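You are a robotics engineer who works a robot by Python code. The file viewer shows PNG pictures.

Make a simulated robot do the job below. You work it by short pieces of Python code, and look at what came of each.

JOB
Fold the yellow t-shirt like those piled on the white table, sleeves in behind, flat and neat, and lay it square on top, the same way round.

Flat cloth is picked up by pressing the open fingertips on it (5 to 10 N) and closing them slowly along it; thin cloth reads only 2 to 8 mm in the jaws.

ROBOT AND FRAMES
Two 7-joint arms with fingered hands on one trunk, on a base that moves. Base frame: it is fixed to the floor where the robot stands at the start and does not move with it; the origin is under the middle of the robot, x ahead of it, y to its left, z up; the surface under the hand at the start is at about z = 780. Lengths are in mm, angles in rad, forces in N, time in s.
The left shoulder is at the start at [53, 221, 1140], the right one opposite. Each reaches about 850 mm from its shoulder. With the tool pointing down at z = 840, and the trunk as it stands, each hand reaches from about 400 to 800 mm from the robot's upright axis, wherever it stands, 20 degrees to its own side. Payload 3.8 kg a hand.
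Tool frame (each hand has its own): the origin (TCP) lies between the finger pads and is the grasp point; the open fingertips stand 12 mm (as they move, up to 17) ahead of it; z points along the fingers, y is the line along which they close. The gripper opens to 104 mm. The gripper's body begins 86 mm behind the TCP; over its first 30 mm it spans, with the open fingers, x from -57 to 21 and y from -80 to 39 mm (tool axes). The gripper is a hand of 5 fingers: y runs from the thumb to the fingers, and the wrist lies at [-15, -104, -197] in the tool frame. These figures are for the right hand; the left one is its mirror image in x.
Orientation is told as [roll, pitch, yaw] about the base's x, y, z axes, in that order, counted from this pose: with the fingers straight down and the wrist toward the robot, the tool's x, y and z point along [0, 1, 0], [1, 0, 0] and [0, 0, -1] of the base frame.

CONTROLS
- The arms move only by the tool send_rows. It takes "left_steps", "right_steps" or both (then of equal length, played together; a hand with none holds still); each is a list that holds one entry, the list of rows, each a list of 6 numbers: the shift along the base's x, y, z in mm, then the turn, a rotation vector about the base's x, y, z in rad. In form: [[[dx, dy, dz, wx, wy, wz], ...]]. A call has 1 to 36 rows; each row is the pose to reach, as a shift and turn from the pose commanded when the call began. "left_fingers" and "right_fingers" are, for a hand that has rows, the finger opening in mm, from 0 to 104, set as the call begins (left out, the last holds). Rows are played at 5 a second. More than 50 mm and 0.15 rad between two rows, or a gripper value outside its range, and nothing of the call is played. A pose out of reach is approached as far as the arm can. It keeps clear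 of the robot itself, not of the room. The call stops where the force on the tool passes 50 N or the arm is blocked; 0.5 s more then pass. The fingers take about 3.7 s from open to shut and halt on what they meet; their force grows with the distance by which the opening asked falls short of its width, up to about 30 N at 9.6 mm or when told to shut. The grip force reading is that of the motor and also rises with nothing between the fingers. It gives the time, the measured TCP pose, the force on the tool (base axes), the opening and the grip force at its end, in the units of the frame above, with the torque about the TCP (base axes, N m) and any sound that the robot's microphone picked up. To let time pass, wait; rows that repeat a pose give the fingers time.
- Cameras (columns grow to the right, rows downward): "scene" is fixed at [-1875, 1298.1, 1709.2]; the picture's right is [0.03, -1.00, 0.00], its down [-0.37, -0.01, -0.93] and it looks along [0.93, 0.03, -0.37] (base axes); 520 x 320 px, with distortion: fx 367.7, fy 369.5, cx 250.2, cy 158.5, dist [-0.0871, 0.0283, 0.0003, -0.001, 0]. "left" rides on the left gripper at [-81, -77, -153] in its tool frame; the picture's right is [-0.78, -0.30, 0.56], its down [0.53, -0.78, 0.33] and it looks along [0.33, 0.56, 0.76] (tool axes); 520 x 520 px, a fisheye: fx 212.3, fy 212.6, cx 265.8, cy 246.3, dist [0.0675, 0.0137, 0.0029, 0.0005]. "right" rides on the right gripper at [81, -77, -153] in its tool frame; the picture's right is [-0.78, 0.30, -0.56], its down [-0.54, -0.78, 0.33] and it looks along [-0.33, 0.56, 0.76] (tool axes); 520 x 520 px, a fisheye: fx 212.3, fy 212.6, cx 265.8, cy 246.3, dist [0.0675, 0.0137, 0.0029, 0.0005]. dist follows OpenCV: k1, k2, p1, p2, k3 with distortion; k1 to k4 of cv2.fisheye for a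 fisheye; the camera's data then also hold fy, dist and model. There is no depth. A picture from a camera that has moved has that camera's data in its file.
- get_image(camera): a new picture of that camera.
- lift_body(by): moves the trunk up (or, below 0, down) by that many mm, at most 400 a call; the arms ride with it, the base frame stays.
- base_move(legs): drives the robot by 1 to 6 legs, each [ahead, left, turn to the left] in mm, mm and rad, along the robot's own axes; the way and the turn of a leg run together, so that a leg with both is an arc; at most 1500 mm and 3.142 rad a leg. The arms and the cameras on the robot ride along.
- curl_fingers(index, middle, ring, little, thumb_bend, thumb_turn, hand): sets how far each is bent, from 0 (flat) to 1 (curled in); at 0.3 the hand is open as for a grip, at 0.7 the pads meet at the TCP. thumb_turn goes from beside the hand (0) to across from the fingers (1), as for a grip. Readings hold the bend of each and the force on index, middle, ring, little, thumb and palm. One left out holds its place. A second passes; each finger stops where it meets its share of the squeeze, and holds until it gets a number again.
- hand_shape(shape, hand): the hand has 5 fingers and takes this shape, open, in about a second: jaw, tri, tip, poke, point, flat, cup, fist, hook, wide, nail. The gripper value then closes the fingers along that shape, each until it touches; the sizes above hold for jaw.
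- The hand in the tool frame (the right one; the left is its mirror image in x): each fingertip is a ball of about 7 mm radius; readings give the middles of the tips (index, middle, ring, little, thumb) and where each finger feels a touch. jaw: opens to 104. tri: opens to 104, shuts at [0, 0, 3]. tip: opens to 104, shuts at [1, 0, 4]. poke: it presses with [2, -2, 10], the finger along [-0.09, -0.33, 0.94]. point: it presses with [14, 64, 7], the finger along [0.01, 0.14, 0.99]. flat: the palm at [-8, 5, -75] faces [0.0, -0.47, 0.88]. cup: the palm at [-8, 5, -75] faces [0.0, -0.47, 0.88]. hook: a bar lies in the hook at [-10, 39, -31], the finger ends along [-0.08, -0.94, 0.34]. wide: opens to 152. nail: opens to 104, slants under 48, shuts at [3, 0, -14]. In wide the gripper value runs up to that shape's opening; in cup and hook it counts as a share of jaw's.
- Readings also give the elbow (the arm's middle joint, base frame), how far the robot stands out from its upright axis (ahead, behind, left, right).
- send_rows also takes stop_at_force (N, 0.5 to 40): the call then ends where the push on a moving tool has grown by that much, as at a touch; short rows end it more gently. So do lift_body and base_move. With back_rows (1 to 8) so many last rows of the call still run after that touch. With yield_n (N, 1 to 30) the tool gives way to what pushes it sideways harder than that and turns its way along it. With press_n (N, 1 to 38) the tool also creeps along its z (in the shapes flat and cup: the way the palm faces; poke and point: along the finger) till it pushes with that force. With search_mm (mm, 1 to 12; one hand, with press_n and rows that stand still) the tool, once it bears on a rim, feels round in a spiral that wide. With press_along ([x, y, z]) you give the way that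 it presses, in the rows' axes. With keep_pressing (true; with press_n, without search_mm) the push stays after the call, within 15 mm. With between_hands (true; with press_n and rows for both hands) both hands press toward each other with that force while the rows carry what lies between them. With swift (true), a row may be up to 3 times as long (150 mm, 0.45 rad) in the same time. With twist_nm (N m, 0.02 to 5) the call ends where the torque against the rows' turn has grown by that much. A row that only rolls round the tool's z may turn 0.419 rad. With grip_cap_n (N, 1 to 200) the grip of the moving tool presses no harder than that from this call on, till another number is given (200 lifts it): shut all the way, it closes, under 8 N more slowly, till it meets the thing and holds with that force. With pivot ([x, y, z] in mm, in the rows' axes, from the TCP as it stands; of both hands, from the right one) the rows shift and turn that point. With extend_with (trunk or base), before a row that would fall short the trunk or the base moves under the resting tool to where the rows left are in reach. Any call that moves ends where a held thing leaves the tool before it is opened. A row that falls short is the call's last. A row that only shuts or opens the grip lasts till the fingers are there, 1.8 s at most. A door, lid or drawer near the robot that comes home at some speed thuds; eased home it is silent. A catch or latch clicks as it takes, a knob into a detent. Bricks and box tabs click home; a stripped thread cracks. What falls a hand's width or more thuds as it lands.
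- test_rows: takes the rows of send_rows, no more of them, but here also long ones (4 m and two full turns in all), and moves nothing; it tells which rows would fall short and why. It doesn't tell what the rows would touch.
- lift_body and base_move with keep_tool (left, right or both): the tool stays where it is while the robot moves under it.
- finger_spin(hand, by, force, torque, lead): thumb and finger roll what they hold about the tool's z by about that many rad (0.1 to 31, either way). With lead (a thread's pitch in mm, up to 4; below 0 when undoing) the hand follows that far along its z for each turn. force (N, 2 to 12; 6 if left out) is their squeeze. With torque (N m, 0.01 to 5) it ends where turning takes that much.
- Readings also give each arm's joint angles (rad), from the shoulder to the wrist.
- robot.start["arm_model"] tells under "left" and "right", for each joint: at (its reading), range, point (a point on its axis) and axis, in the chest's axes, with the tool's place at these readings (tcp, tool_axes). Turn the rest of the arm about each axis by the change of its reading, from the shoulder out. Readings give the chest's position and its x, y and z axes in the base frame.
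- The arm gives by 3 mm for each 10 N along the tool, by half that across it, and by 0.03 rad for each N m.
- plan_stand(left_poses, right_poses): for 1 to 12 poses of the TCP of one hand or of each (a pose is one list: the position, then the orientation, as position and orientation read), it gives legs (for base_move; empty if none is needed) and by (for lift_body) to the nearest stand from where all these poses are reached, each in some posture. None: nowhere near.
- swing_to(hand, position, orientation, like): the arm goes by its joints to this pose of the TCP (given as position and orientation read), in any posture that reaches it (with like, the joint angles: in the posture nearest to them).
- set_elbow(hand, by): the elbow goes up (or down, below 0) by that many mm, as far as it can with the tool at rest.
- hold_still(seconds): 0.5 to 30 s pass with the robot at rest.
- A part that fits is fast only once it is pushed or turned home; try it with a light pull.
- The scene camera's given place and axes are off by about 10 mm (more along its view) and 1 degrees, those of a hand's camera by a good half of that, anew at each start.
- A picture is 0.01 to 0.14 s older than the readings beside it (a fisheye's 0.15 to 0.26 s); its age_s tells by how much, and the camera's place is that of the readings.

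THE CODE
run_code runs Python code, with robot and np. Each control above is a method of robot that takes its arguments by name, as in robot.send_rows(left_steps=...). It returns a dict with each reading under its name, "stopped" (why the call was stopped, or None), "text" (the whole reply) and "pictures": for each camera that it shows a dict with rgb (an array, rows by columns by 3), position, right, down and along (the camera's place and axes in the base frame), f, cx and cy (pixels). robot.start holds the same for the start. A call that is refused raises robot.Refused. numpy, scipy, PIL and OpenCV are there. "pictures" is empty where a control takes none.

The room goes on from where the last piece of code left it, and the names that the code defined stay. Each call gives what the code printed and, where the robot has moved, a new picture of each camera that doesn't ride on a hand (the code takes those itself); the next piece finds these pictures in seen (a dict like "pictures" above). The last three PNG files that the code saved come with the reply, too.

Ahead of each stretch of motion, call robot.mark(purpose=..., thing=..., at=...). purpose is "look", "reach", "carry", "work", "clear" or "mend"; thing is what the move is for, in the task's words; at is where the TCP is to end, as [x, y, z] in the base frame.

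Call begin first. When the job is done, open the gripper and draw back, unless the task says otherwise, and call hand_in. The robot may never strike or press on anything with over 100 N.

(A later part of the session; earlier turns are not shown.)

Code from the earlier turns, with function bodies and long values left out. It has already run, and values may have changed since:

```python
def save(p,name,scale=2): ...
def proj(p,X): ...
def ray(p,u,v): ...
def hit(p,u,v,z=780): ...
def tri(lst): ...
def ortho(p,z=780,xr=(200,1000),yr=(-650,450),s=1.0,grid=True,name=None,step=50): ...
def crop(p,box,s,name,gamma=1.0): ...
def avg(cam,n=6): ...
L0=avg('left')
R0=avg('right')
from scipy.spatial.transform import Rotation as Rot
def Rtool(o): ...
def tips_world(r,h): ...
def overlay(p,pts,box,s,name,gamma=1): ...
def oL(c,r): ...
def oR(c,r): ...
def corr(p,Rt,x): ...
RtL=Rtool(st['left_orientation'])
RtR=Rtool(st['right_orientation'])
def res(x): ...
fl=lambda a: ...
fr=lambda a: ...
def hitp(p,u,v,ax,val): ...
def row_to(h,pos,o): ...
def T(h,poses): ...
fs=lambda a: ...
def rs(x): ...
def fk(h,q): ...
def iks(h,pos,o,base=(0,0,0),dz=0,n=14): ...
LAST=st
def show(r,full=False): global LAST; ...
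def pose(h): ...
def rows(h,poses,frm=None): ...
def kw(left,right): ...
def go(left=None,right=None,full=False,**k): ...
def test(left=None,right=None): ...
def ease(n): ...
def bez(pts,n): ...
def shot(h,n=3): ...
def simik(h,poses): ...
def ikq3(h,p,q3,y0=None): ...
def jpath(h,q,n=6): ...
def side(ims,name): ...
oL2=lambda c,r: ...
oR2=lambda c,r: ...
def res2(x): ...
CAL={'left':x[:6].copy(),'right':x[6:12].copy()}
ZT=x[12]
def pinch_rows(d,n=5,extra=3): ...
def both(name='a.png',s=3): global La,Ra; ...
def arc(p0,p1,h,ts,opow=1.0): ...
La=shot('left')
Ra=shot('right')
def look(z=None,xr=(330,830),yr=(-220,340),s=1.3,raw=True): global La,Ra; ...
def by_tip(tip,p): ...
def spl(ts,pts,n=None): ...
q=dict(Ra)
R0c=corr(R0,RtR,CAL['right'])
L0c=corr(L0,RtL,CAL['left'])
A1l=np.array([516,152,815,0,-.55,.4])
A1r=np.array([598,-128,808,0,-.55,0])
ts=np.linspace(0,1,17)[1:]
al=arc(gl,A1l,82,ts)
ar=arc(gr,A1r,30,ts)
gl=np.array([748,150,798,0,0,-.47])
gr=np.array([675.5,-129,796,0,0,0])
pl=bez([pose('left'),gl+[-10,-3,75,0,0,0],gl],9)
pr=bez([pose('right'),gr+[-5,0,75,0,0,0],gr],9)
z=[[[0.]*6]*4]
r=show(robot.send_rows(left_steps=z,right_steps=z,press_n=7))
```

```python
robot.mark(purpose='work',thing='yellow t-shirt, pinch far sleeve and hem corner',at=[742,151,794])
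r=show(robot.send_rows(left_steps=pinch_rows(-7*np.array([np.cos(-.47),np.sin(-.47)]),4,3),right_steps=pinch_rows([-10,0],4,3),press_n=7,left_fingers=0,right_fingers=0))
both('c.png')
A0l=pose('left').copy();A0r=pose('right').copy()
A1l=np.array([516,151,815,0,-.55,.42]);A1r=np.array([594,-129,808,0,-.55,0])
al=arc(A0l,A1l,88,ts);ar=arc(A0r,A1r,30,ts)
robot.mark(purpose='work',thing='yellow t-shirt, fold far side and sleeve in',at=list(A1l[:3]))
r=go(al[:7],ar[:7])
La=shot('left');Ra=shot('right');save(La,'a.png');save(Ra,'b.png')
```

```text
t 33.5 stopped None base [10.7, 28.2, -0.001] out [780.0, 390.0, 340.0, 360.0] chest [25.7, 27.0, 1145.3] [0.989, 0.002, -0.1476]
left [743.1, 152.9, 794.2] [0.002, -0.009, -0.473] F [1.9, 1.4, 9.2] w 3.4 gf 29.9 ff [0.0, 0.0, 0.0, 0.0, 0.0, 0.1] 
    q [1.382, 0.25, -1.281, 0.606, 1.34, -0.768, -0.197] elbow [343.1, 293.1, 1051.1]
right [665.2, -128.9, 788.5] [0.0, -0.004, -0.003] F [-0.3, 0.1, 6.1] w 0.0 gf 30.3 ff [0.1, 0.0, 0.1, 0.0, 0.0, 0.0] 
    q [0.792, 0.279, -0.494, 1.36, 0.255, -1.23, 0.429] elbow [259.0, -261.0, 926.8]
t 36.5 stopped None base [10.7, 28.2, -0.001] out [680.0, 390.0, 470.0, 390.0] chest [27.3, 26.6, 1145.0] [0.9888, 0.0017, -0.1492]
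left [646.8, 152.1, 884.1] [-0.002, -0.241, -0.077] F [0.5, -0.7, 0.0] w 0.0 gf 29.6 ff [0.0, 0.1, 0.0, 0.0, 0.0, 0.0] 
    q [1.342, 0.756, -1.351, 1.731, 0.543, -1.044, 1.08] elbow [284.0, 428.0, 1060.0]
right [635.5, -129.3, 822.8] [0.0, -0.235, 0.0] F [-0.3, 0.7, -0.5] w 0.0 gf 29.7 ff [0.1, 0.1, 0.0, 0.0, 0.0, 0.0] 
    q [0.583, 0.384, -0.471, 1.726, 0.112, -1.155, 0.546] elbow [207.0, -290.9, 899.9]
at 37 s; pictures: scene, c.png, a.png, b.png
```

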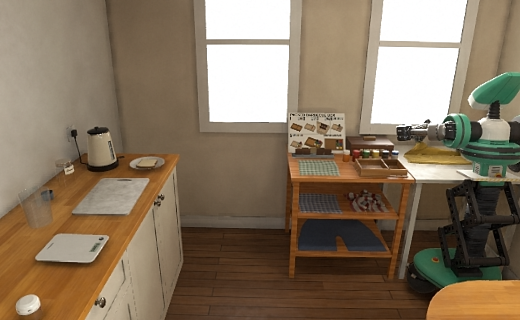

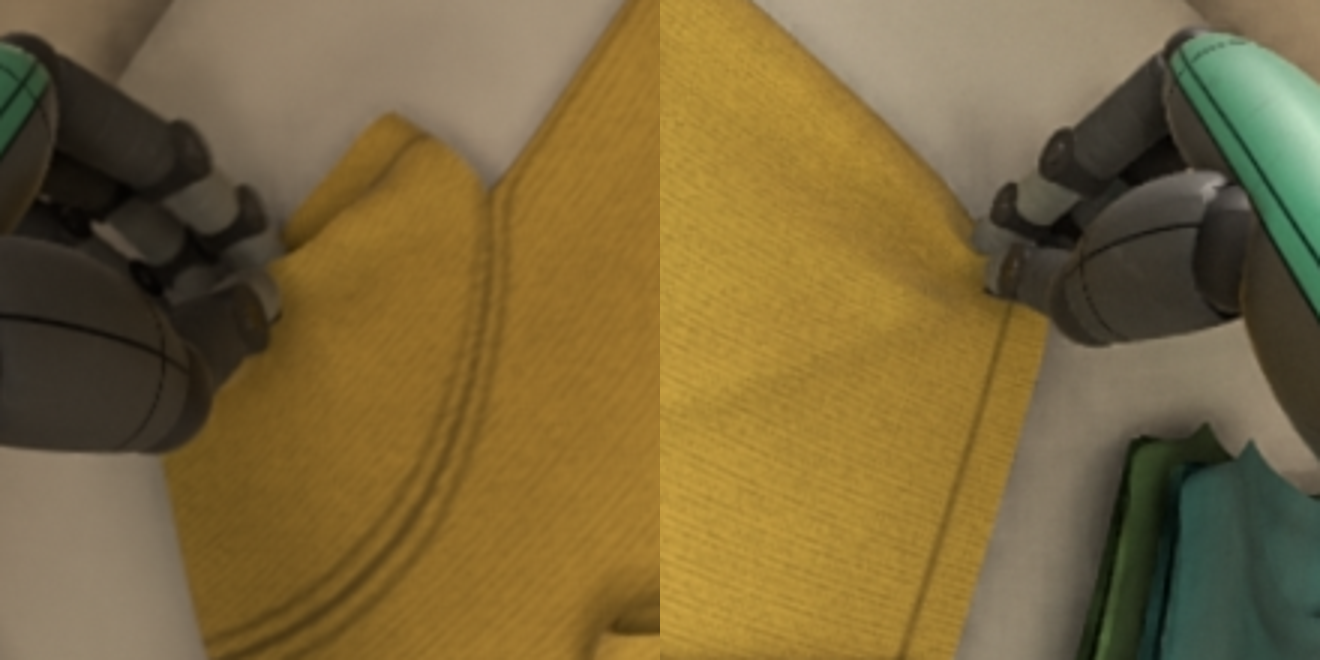

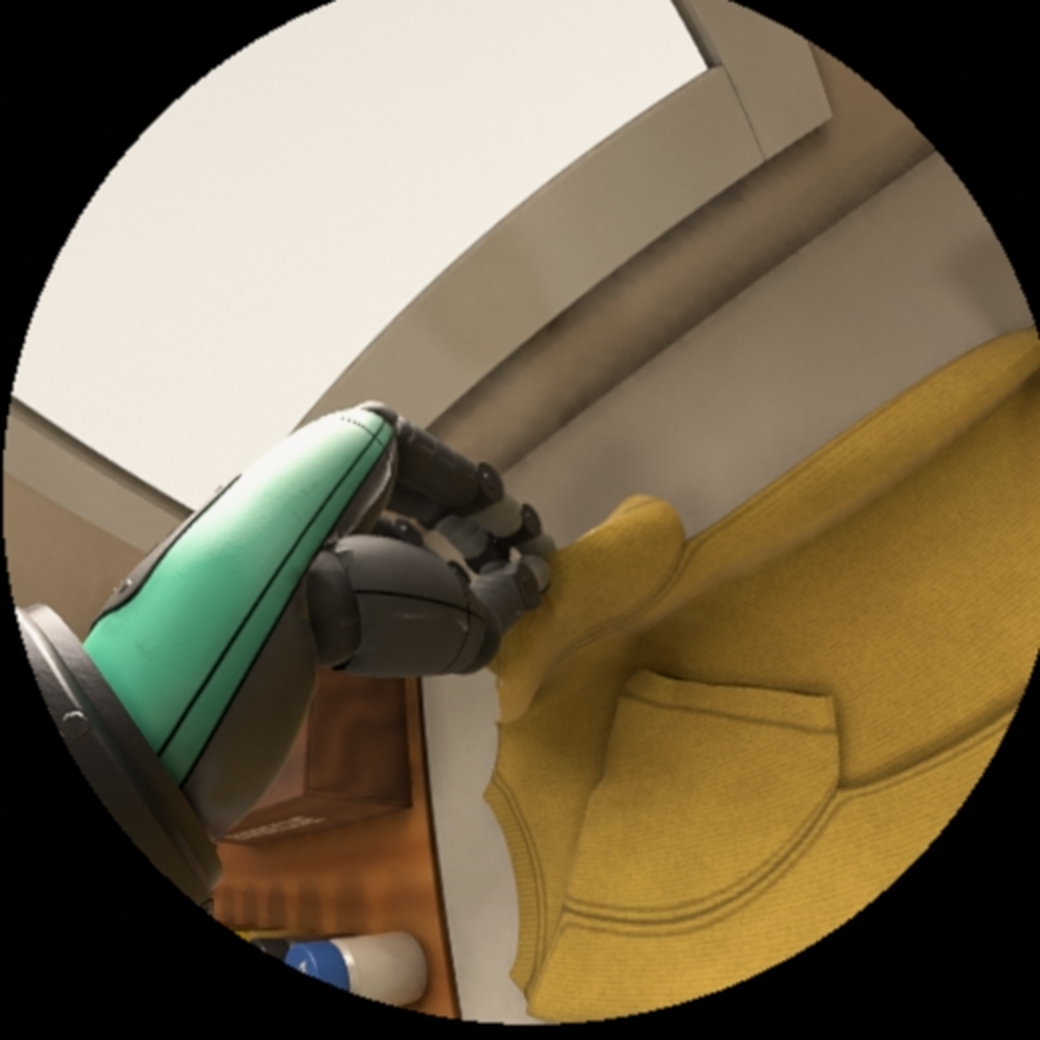

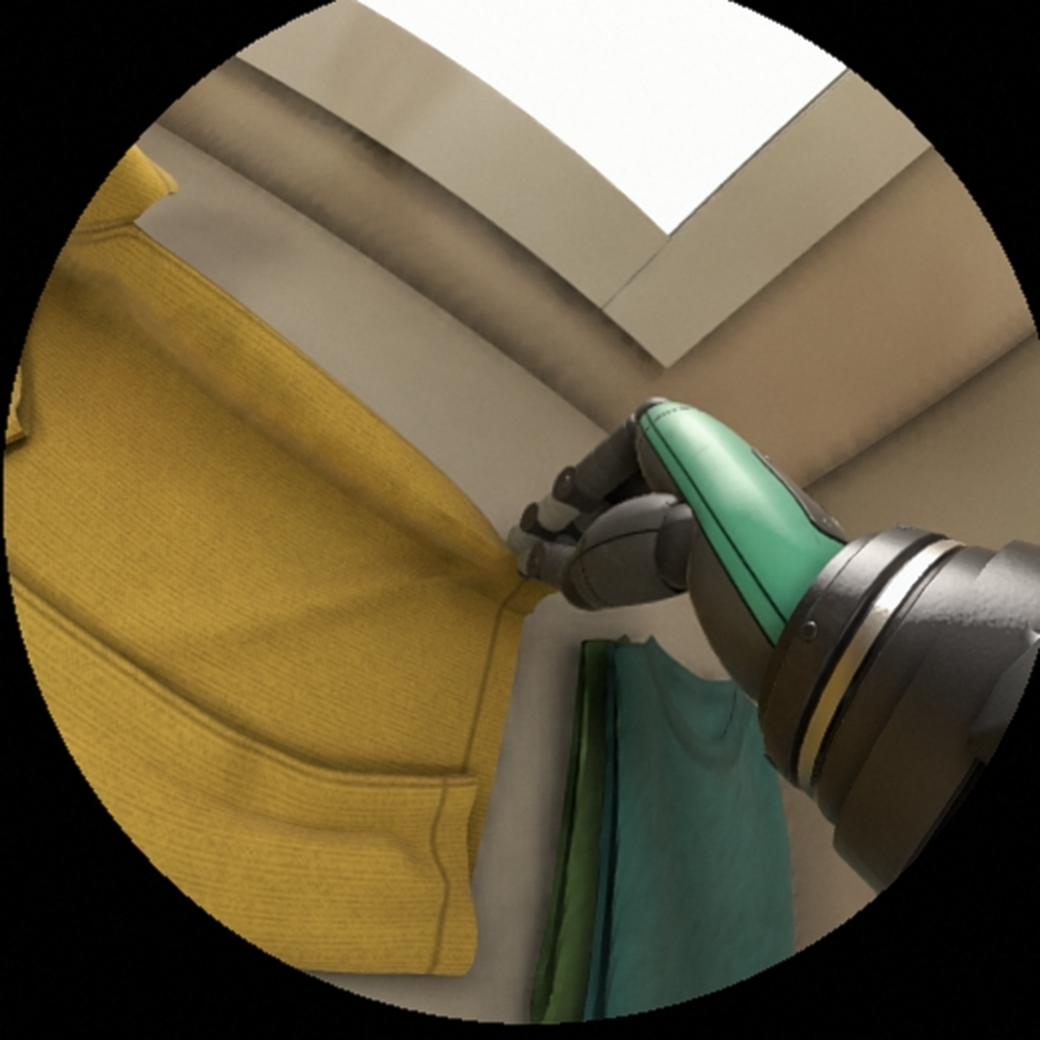

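```python
A1l=np.array([530,152,817,0,-.55,.42]);A1r=np.array([596,-129,807,0,-.55,0])
al=arc(A0l,A1l,88,ts);ar=arc(A0r,A1r,30,ts)
robot.mark(purpose='work',thing='yellow t-shirt, fold far side and sleeve in',at=list(A1l[:3]))
r=go(al[7:],ar[7:])
look(z=ZT+8,xr=(380,760))
```

```text
t 39.8 stopped None base [10.7, 28.2, -0.001] out [610.0, 390.0, 430.0, 400.0] chest [27.3, 26.7, 1145.6] [0.9889, 0.0018, -0.1487]
left [529.9, 151.6, 816.2] [0.002, -0.55, 0.414] F [0.5, -0.9, -0.6] w 0.0 gf 29.6 ff [0.0, 0.0, 0.1, 0.1, 0.1, 0.0] 
    q [1.065, 0.649, -1.555, 2.0, -0.229, -1.737, 1.77] elbow [264.8, 401.0, 988.0]
right [595.9, -129.3, 806.4] [0.003, -0.553, 0.004] F [-0.2, 0.0, 0.1] w 0.0 gf 29.9 ff [0.1, 0.0, 0.0, 0.0, 0.0, 0.0] 
    q [0.237, 0.424, -0.435, 1.922, -0.297, -0.798, 0.775] elbow [117.8, -302.8, 872.0]
at 41 s; pictures: scene, a.png, b.png, c.png
```

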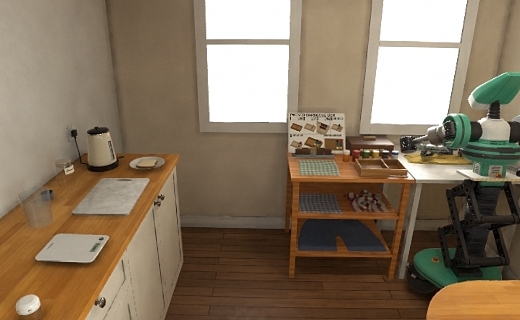

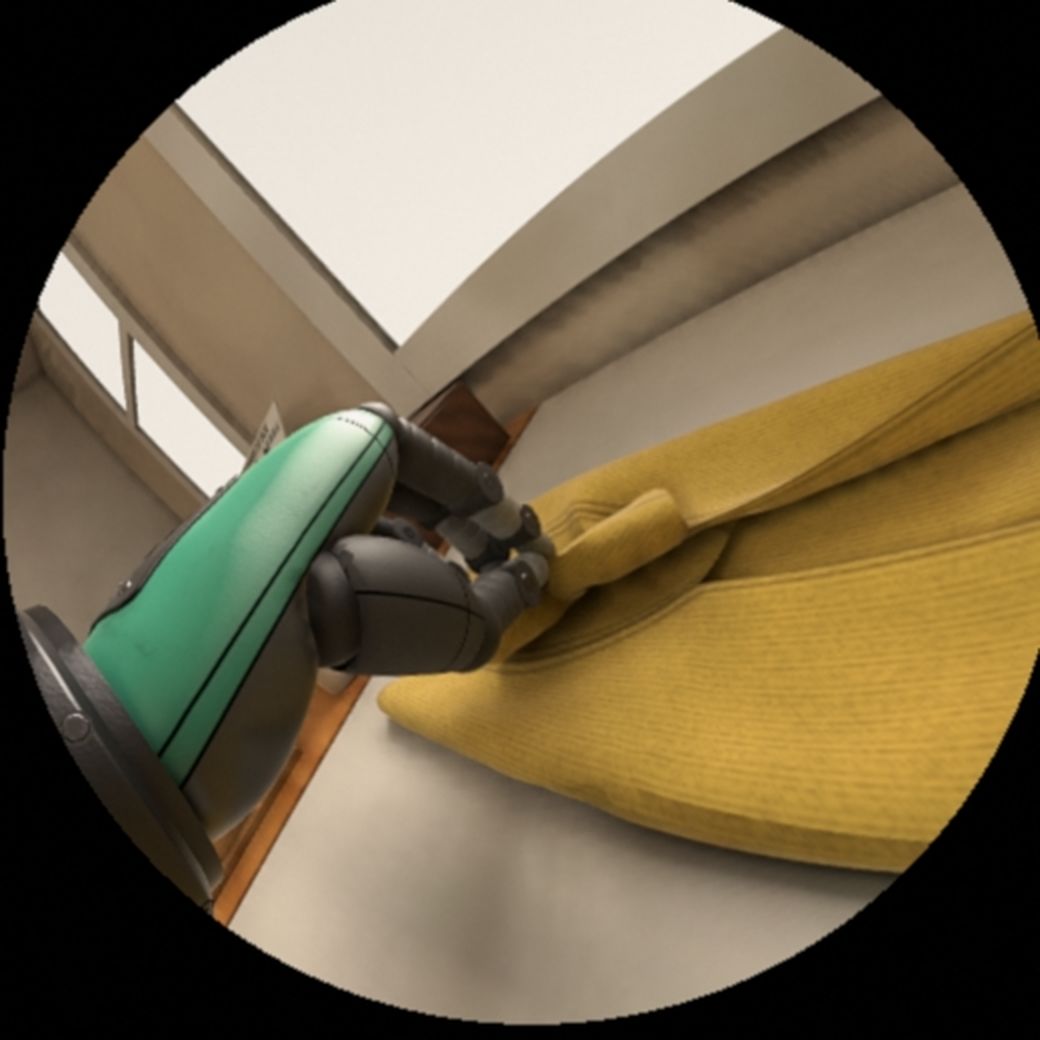

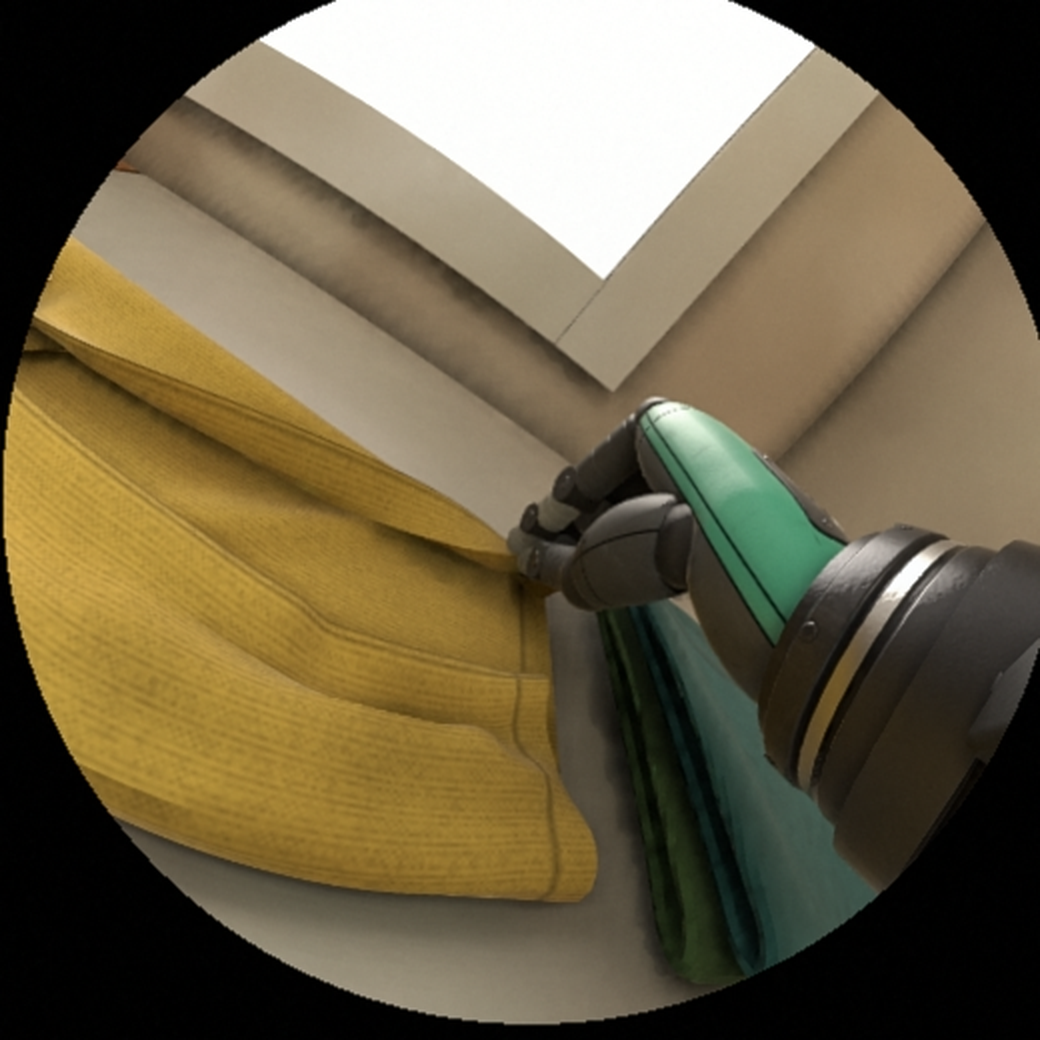

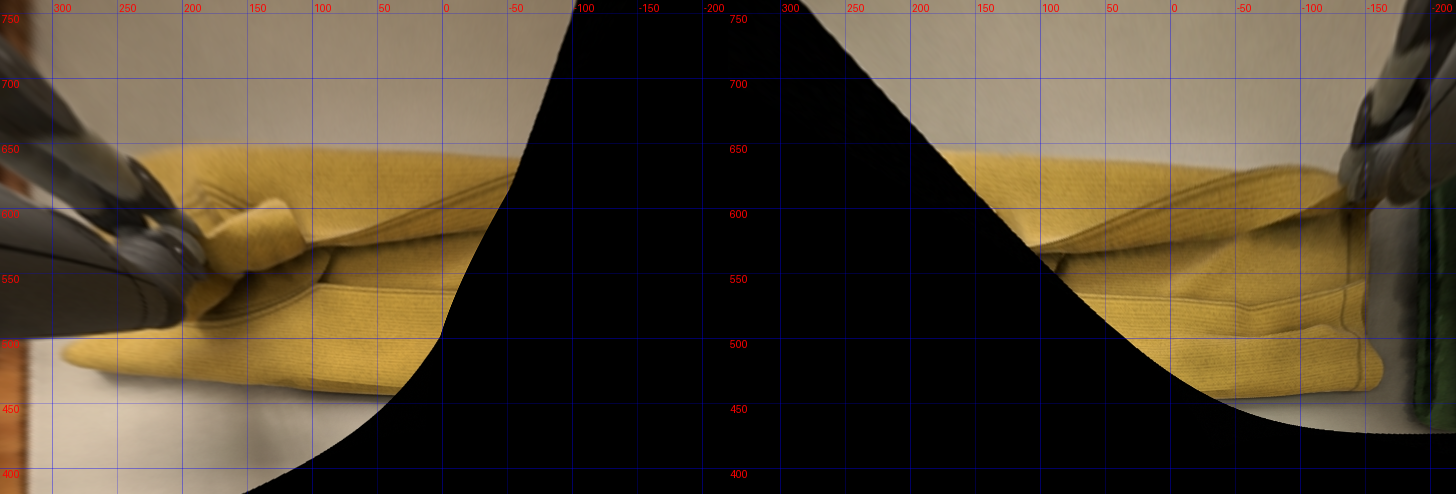

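```python
robot.mark(purpose='clear',thing='yellow t-shirt, far flap',at=[524,150,822])
r=go(bez([pose('left'),pose('left')+[-6,-2,7,0,.15,0]],6),bez([pose('right'),pose('right')+[-6,0,8,0,.15,0]],6),left_fingers=38,right_fingers=38)
look(z=ZT+12,xr=(380,760))
print(tips_world(LAST,'left'),tips_world(LAST,'right'))
```

```text
t 42.6 stopped None base [10.7, 28.2, -0.001] out [620.0, 390.0, 440.0, 410.0] chest [27.3, 26.8, 1145.6] [0.9889, 0.0018, -0.1488]
left [524.1, 149.2, 823.5] [0.002, -0.396, 0.42] F [0.3, 0.1, -0.2] w 37.2 gf 0.1 ff [0.1, 0.0, 0.0, 0.1, 0.1, 0.1] 
    q [1.072, 0.668, -1.456, 2.042, -0.04, -1.73, 1.703] elbow [264.8, 405.9, 992.8]
right [590.3, -129.6, 814.4] [-0.003, -0.407, 0.004] F [-0.1, 0.0, 0.0] w 39.6 gf 0.0 ff [0.0, 0.1, 0.0, 0.0, 0.1, 0.1] 
    q [0.326, 0.447, -0.449, 1.95, -0.099, -1.0, 0.668] elbow [140.9, -309.1, 880.0]
[[549.55  154.55  830.105]
 [543.371 169.206 829.304]
 [535.889 183.595 834.464]
 [525.715 196.112 844.995]
 [502.406 139.847 810.264]] [[ 614.848 -123.41   821.814]
 [ 615.713 -141.01   821.234]
 [ 614.696 -155.603  824.739]
 [ 610.99  -172.183  836.016]
 [ 566.588 -129.902  801.456]]
at 43 s; pictures: scene, a.png, b.png, c.png
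```

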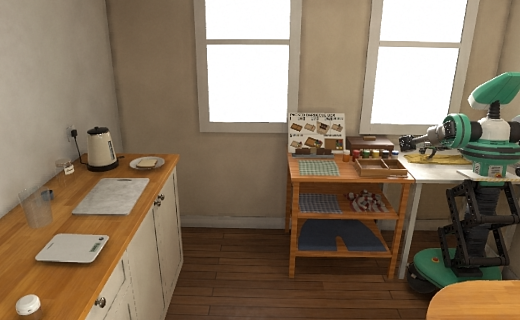

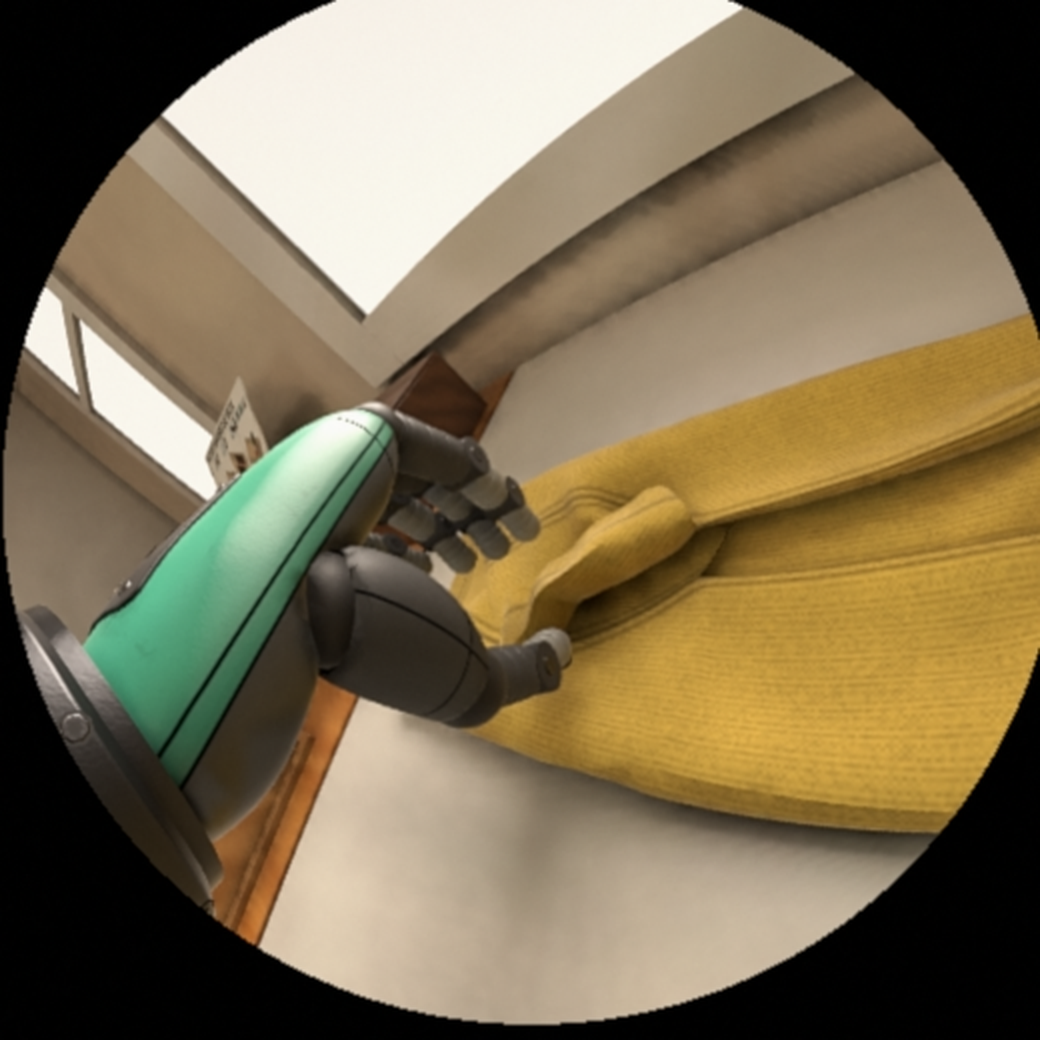

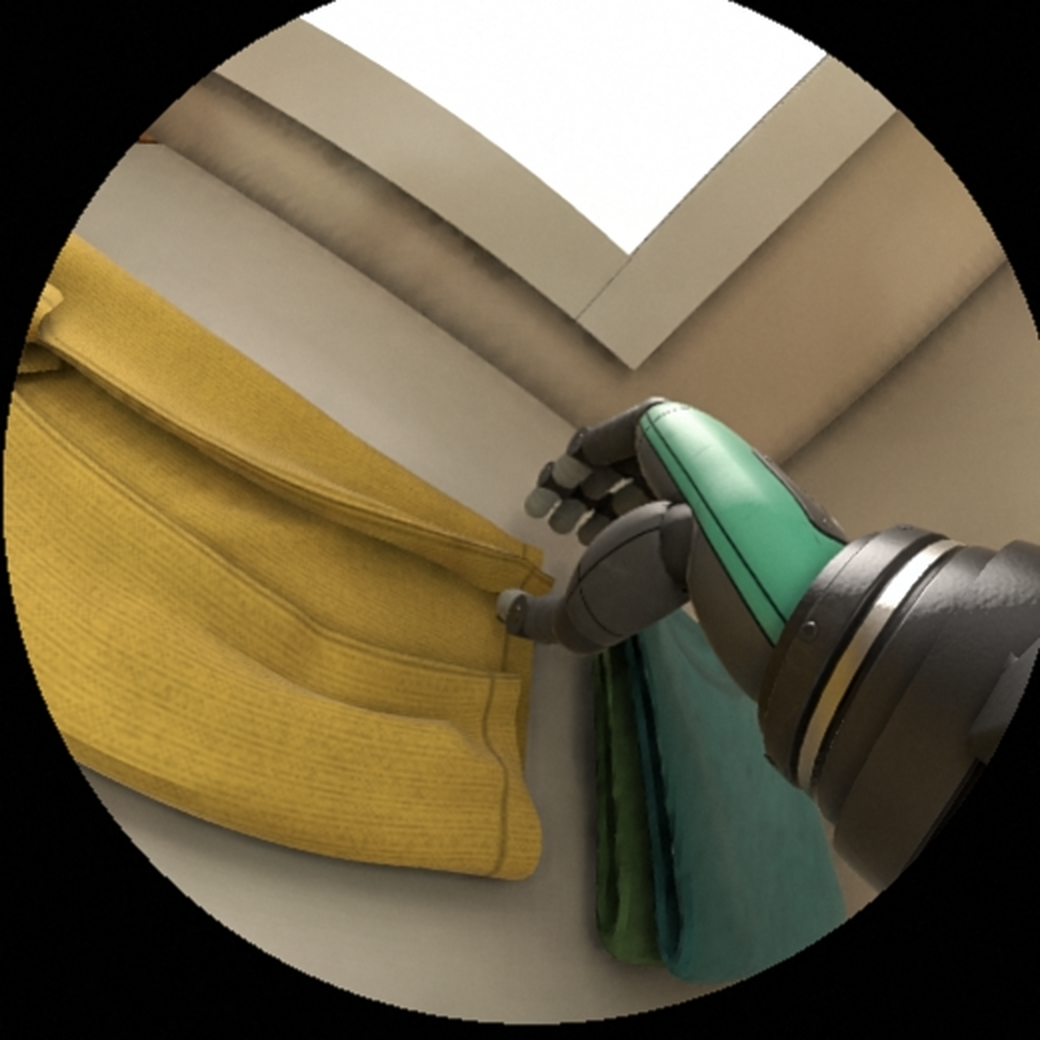

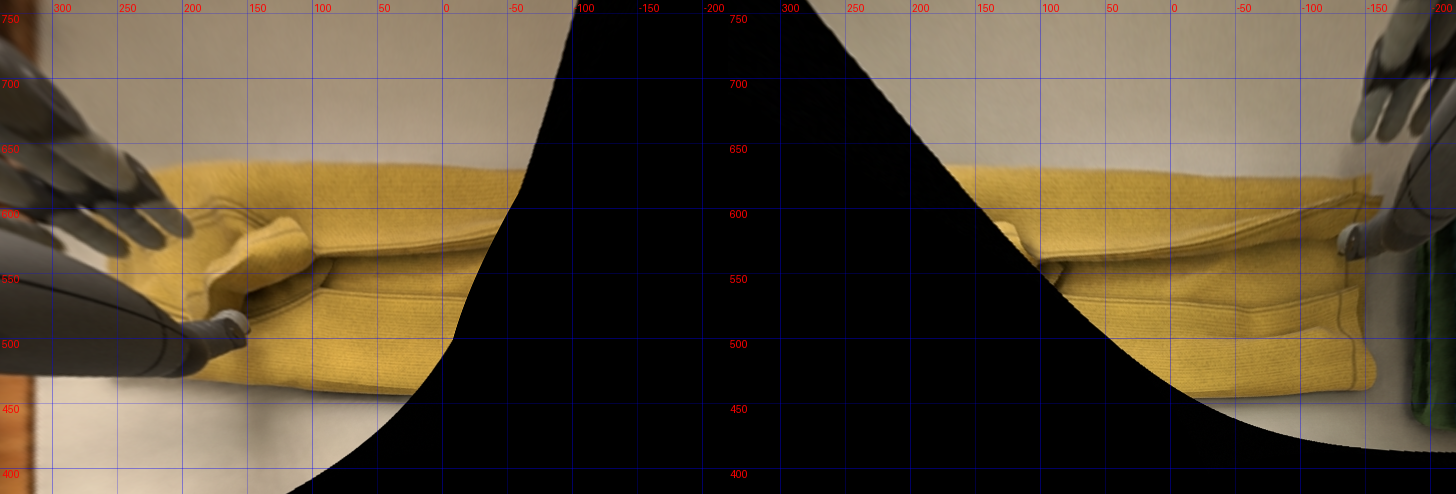

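```python
ml=np.array(LAST['left_fingertips'][1]);mr=np.array(LAST['right_fingertips'][1])
tl=np.r_[tips_world(LAST,'left')[1],pose('left')[3:]];tr=np.r_[tips_world(LAST,'right')[1],pose('right')[3:]]
ts_=[0,4,6,9,12,14,19]
pl=[by_tip(ml,p) for p in spl(ts_,[tl,[574,170,826,0,.1,.42],[579,167,805,0,.3,.42],[545,150,802,0,.3,.42],[498,128,803,0,.3,.42],[478,118,822,0,.2,.36],[500,110,930,0,0,-.2]])]
pr=[by_tip(mr,p) for p in spl(ts_,[tr,[620,-135,815,0,0,0],[619,-133,802,0,.15,0],[597,-132,799,0,.15,0],[570,-132,799,0,.15,0],[556,-134,818,0,.1,0],[520,-150,915,0,0,.5]])]
test(pl,pr)
for o in simik('right',pr)[2::3]:print(*o)
```

```text
every row is in reach
[ 0.56  0.39 -0.46  1.81  0.19 -1.35  0.53] [ 201. -293.  898.]
[ 0.71  0.32 -0.46  1.61  0.31 -1.53  0.46] [ 239. -272.  915.]
[ 0.65  0.34 -0.46  1.71  0.31 -1.56  0.48] [ 223. -280.  907.]
[ 0.57  0.38 -0.46  1.83  0.3  -1.59  0.51] [ 205. -289.  899.]
[ 0.51  0.43 -0.42  2.01  0.3  -1.62  0.52] [ 188. -305.  897.]
[ 0.49  0.56 -0.28  2.16  0.61 -1.61  0.25] [ 179. -342.  912.]
at 43 s; pictures: scene
```

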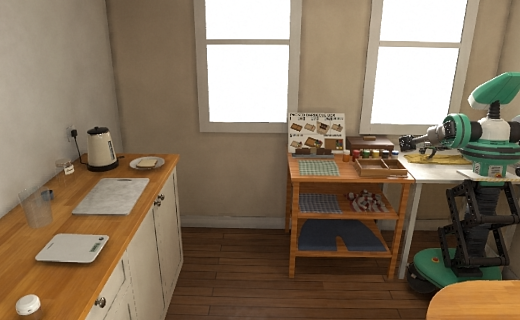

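```python
pr=[by_tip(mr,p) for p in spl(ts_,[tr,[620,-135,815,0,0,0],[619,-133,802,0,.15,0],[597,-132,799,0,.15,0],[570,-132,799,0,.15,0],[556,-134,818,0,.1,0],[525,-145,905,0,0,.2]])]
robot.mark(purpose='work',thing='yellow t-shirt, smooth out far cuff and hem edge',at=list(pl[-1][:3]))
r=go(pl,pr,left_fingers=38,right_fingers=38)
look(z=ZT+8,xr=(380,760))
```

```text
Traceback (most recent call last):
  File "code31", line 4, in <module>
    r=go(pl,pr,left_fingers=38,right_fingers=38)
  File "code11", line 19, in go
    def go(left=None,right=None,full=False,**k): return show(robot.send_rows(**kw(left,right),**k),full)
                                                             ~~~~~~~~~~~~~~~^^^^^^^^^^^^^^^^^^^^^^
Refused: row 19 steps farther than a row can; nothing moved
at 43 s; pictures: scene
```

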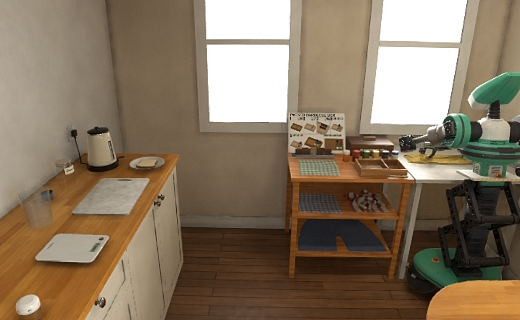

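```python
def chk(h,ps):
    prev=pose(h);m=[0,0]
    for p in ps:
        m=[max(m[0],np.linalg.norm(p[:3]-prev[:3])),max(m[1],Rot.from_matrix(Rtool(p[3:])@Rtool(prev[3:]).T).magnitude())];prev=p
    print(h,'max step',np.round(m,3))
ts_=[0,4,6,9,12,14,19,21]
pl=[by_tip(ml,p) for p in spl(ts_,[tl,[574,170,826,0,.1,.42],[579,167,805,0,.3,.42],[545,150,802,0,.3,.42],[498,128,803,0,.3,.42],[478,118,822,0,.2,.36],[500,108,915,0,.02,-.1],[510,104,930,0,0,-.2]])]
pr=[by_tip(mr,p) for p in spl(ts_,[tr,[620,-135,815,0,0,0],[619,-133,802,0,.15,0],[597,-132,799,0,.15,0],[570,-132,799,0,.15,0],[556,-134,818,0,.1,0],[530,-143,895,0,0,.17],[525,-145,905,0,0,.2]])]
chk('left',pl);chk('right',pr)
robot.mark(purpose='work',thing='yellow t-shirt, smooth out far cuff and hem edge',at=list(pl[-1][:3]))
r=go(pl,pr)
look(z=ZT+8,xr=(380,760))
```

```text
left max step [21.532  0.136]
right max step [19.028  0.115]
t 47.2 stopped None base [10.7, 28.2, -0.001] out [550.0, 390.0, 480.0, 430.0] chest [27.4, 26.7, 1145.4] [0.9888, 0.0018, -0.1491]
left [483.5, 99.8, 934.6] [0.002, -0.002, -0.204] F [-0.3, 0.0, -0.2] w 37.2 gf 0.0 ff [0.0, 0.0, 0.1, 0.0, 0.0, 0.0] 
    q [1.25, 0.778, -1.117, 2.196, 0.789, -1.529, 1.035] elbow [274.0, 435.1, 1048.0]
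right [496.7, -138.9, 909.1] [0.002, 0.002, 0.199] F [0.1, -0.4, 0.3] w 39.4 gf 0.1 ff [0.1, 0.0, 0.0, 0.1, 0.0, 0.0] 
    q [0.515, 0.517, -0.297, 2.211, 0.497, -1.696, 0.391] elbow [186.0, -331.0, 909.0]
at 47 s; pictures: scene, a.png, b.png, c.png
```

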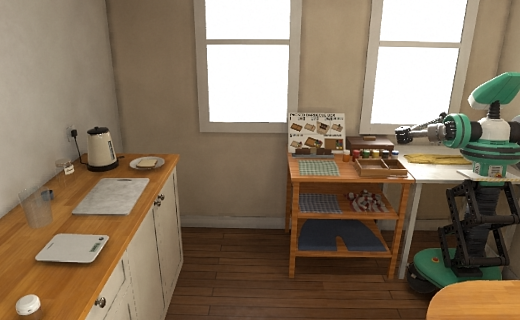

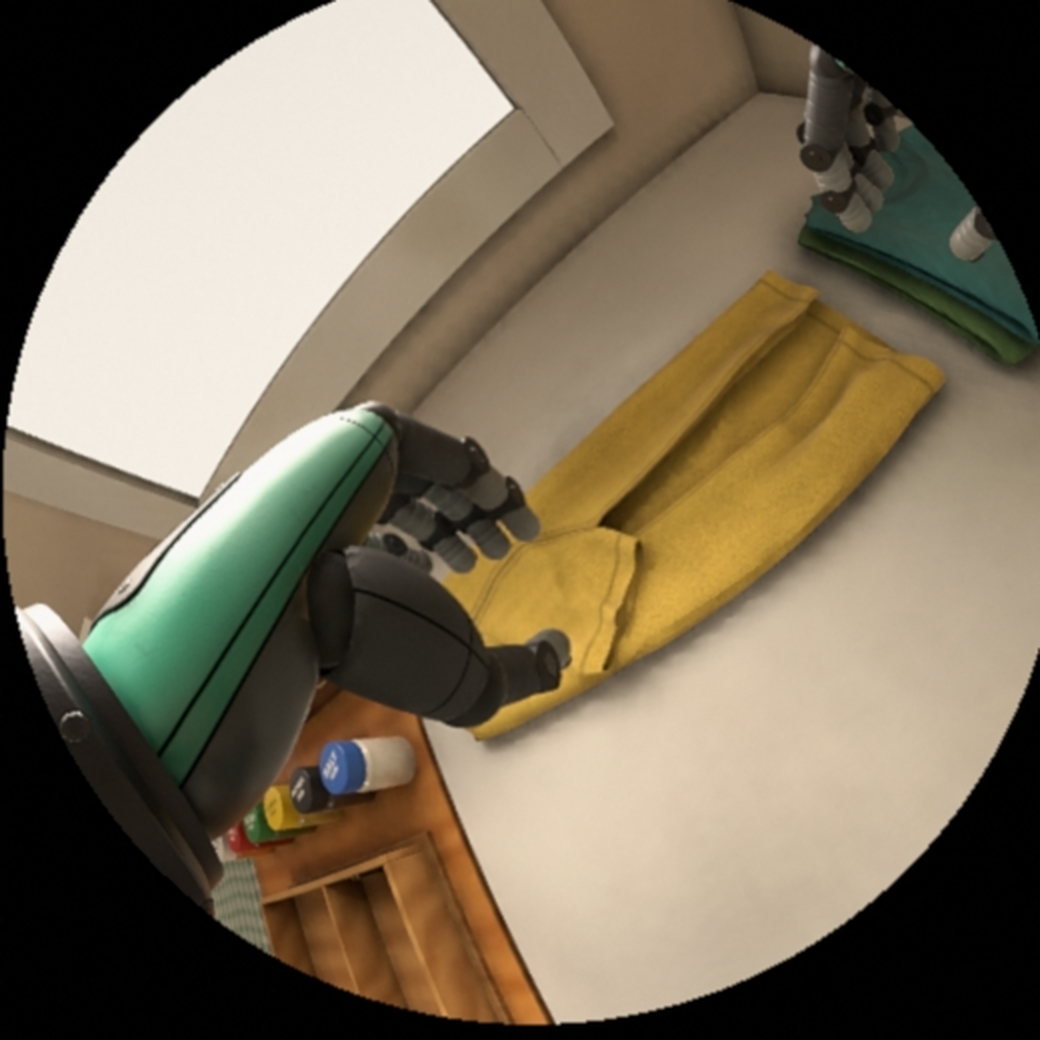

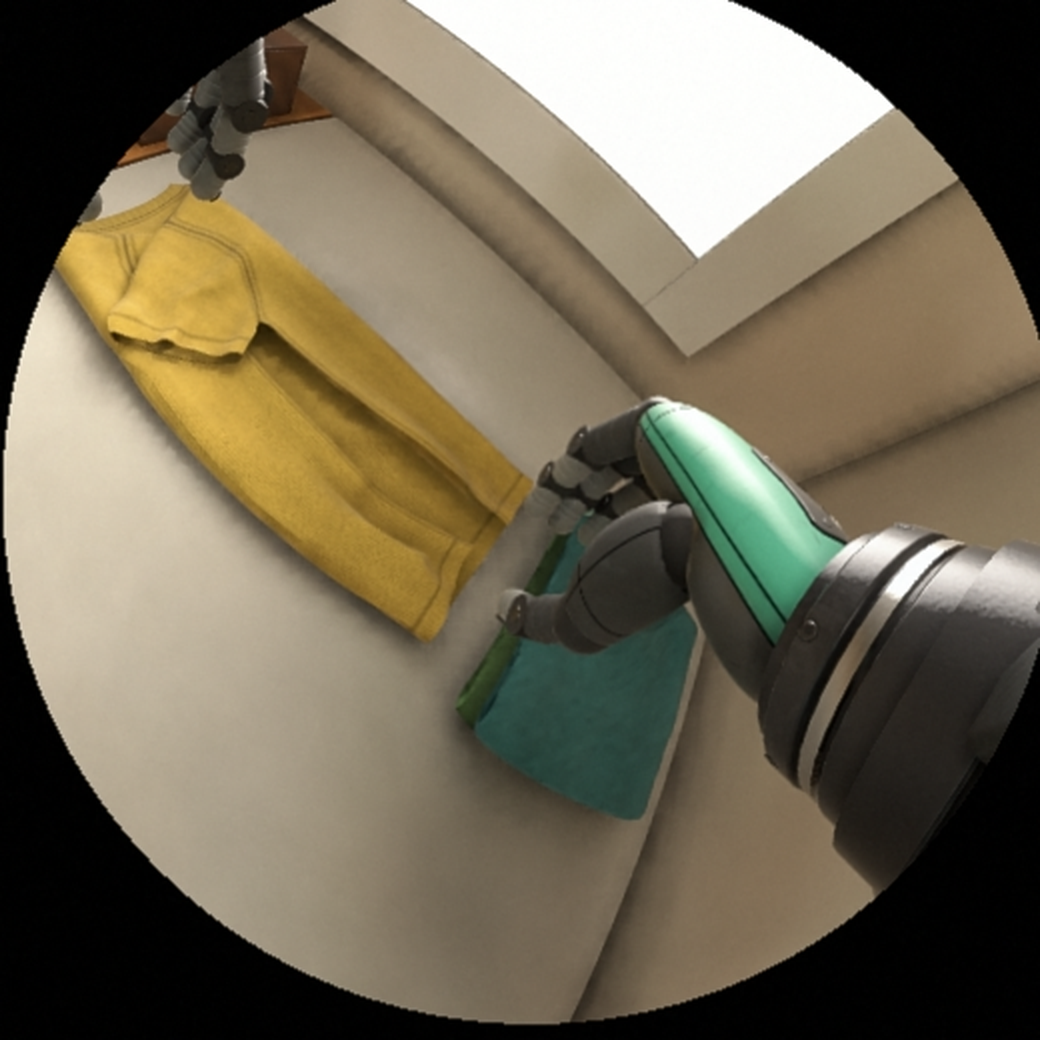

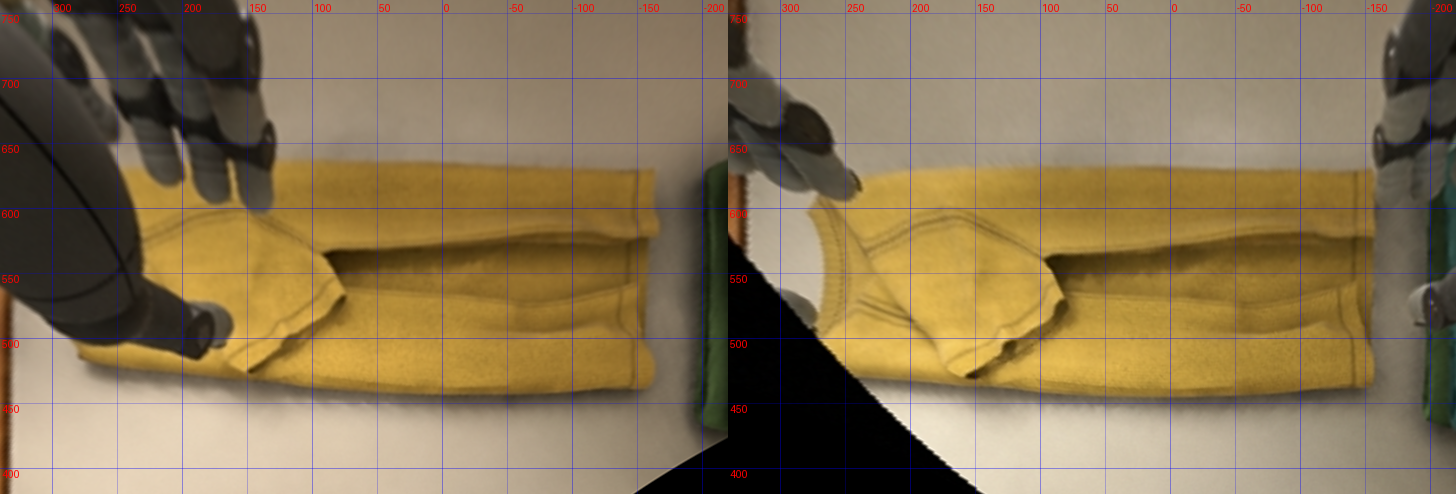

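```python
L4,R4=La,Ra
crop(Ra,(15,75,155,205),7,'a.png',.9)
crop(La,(140,300,330,450),6,'b.png',.9)
ortho(Ra,z=ZT+8,xr=(430,680),yr=(-180,320),s=2.8,name='c.png',step=20)
```

```text
at 47 s; pictures: a.png, b.png, c.png
```

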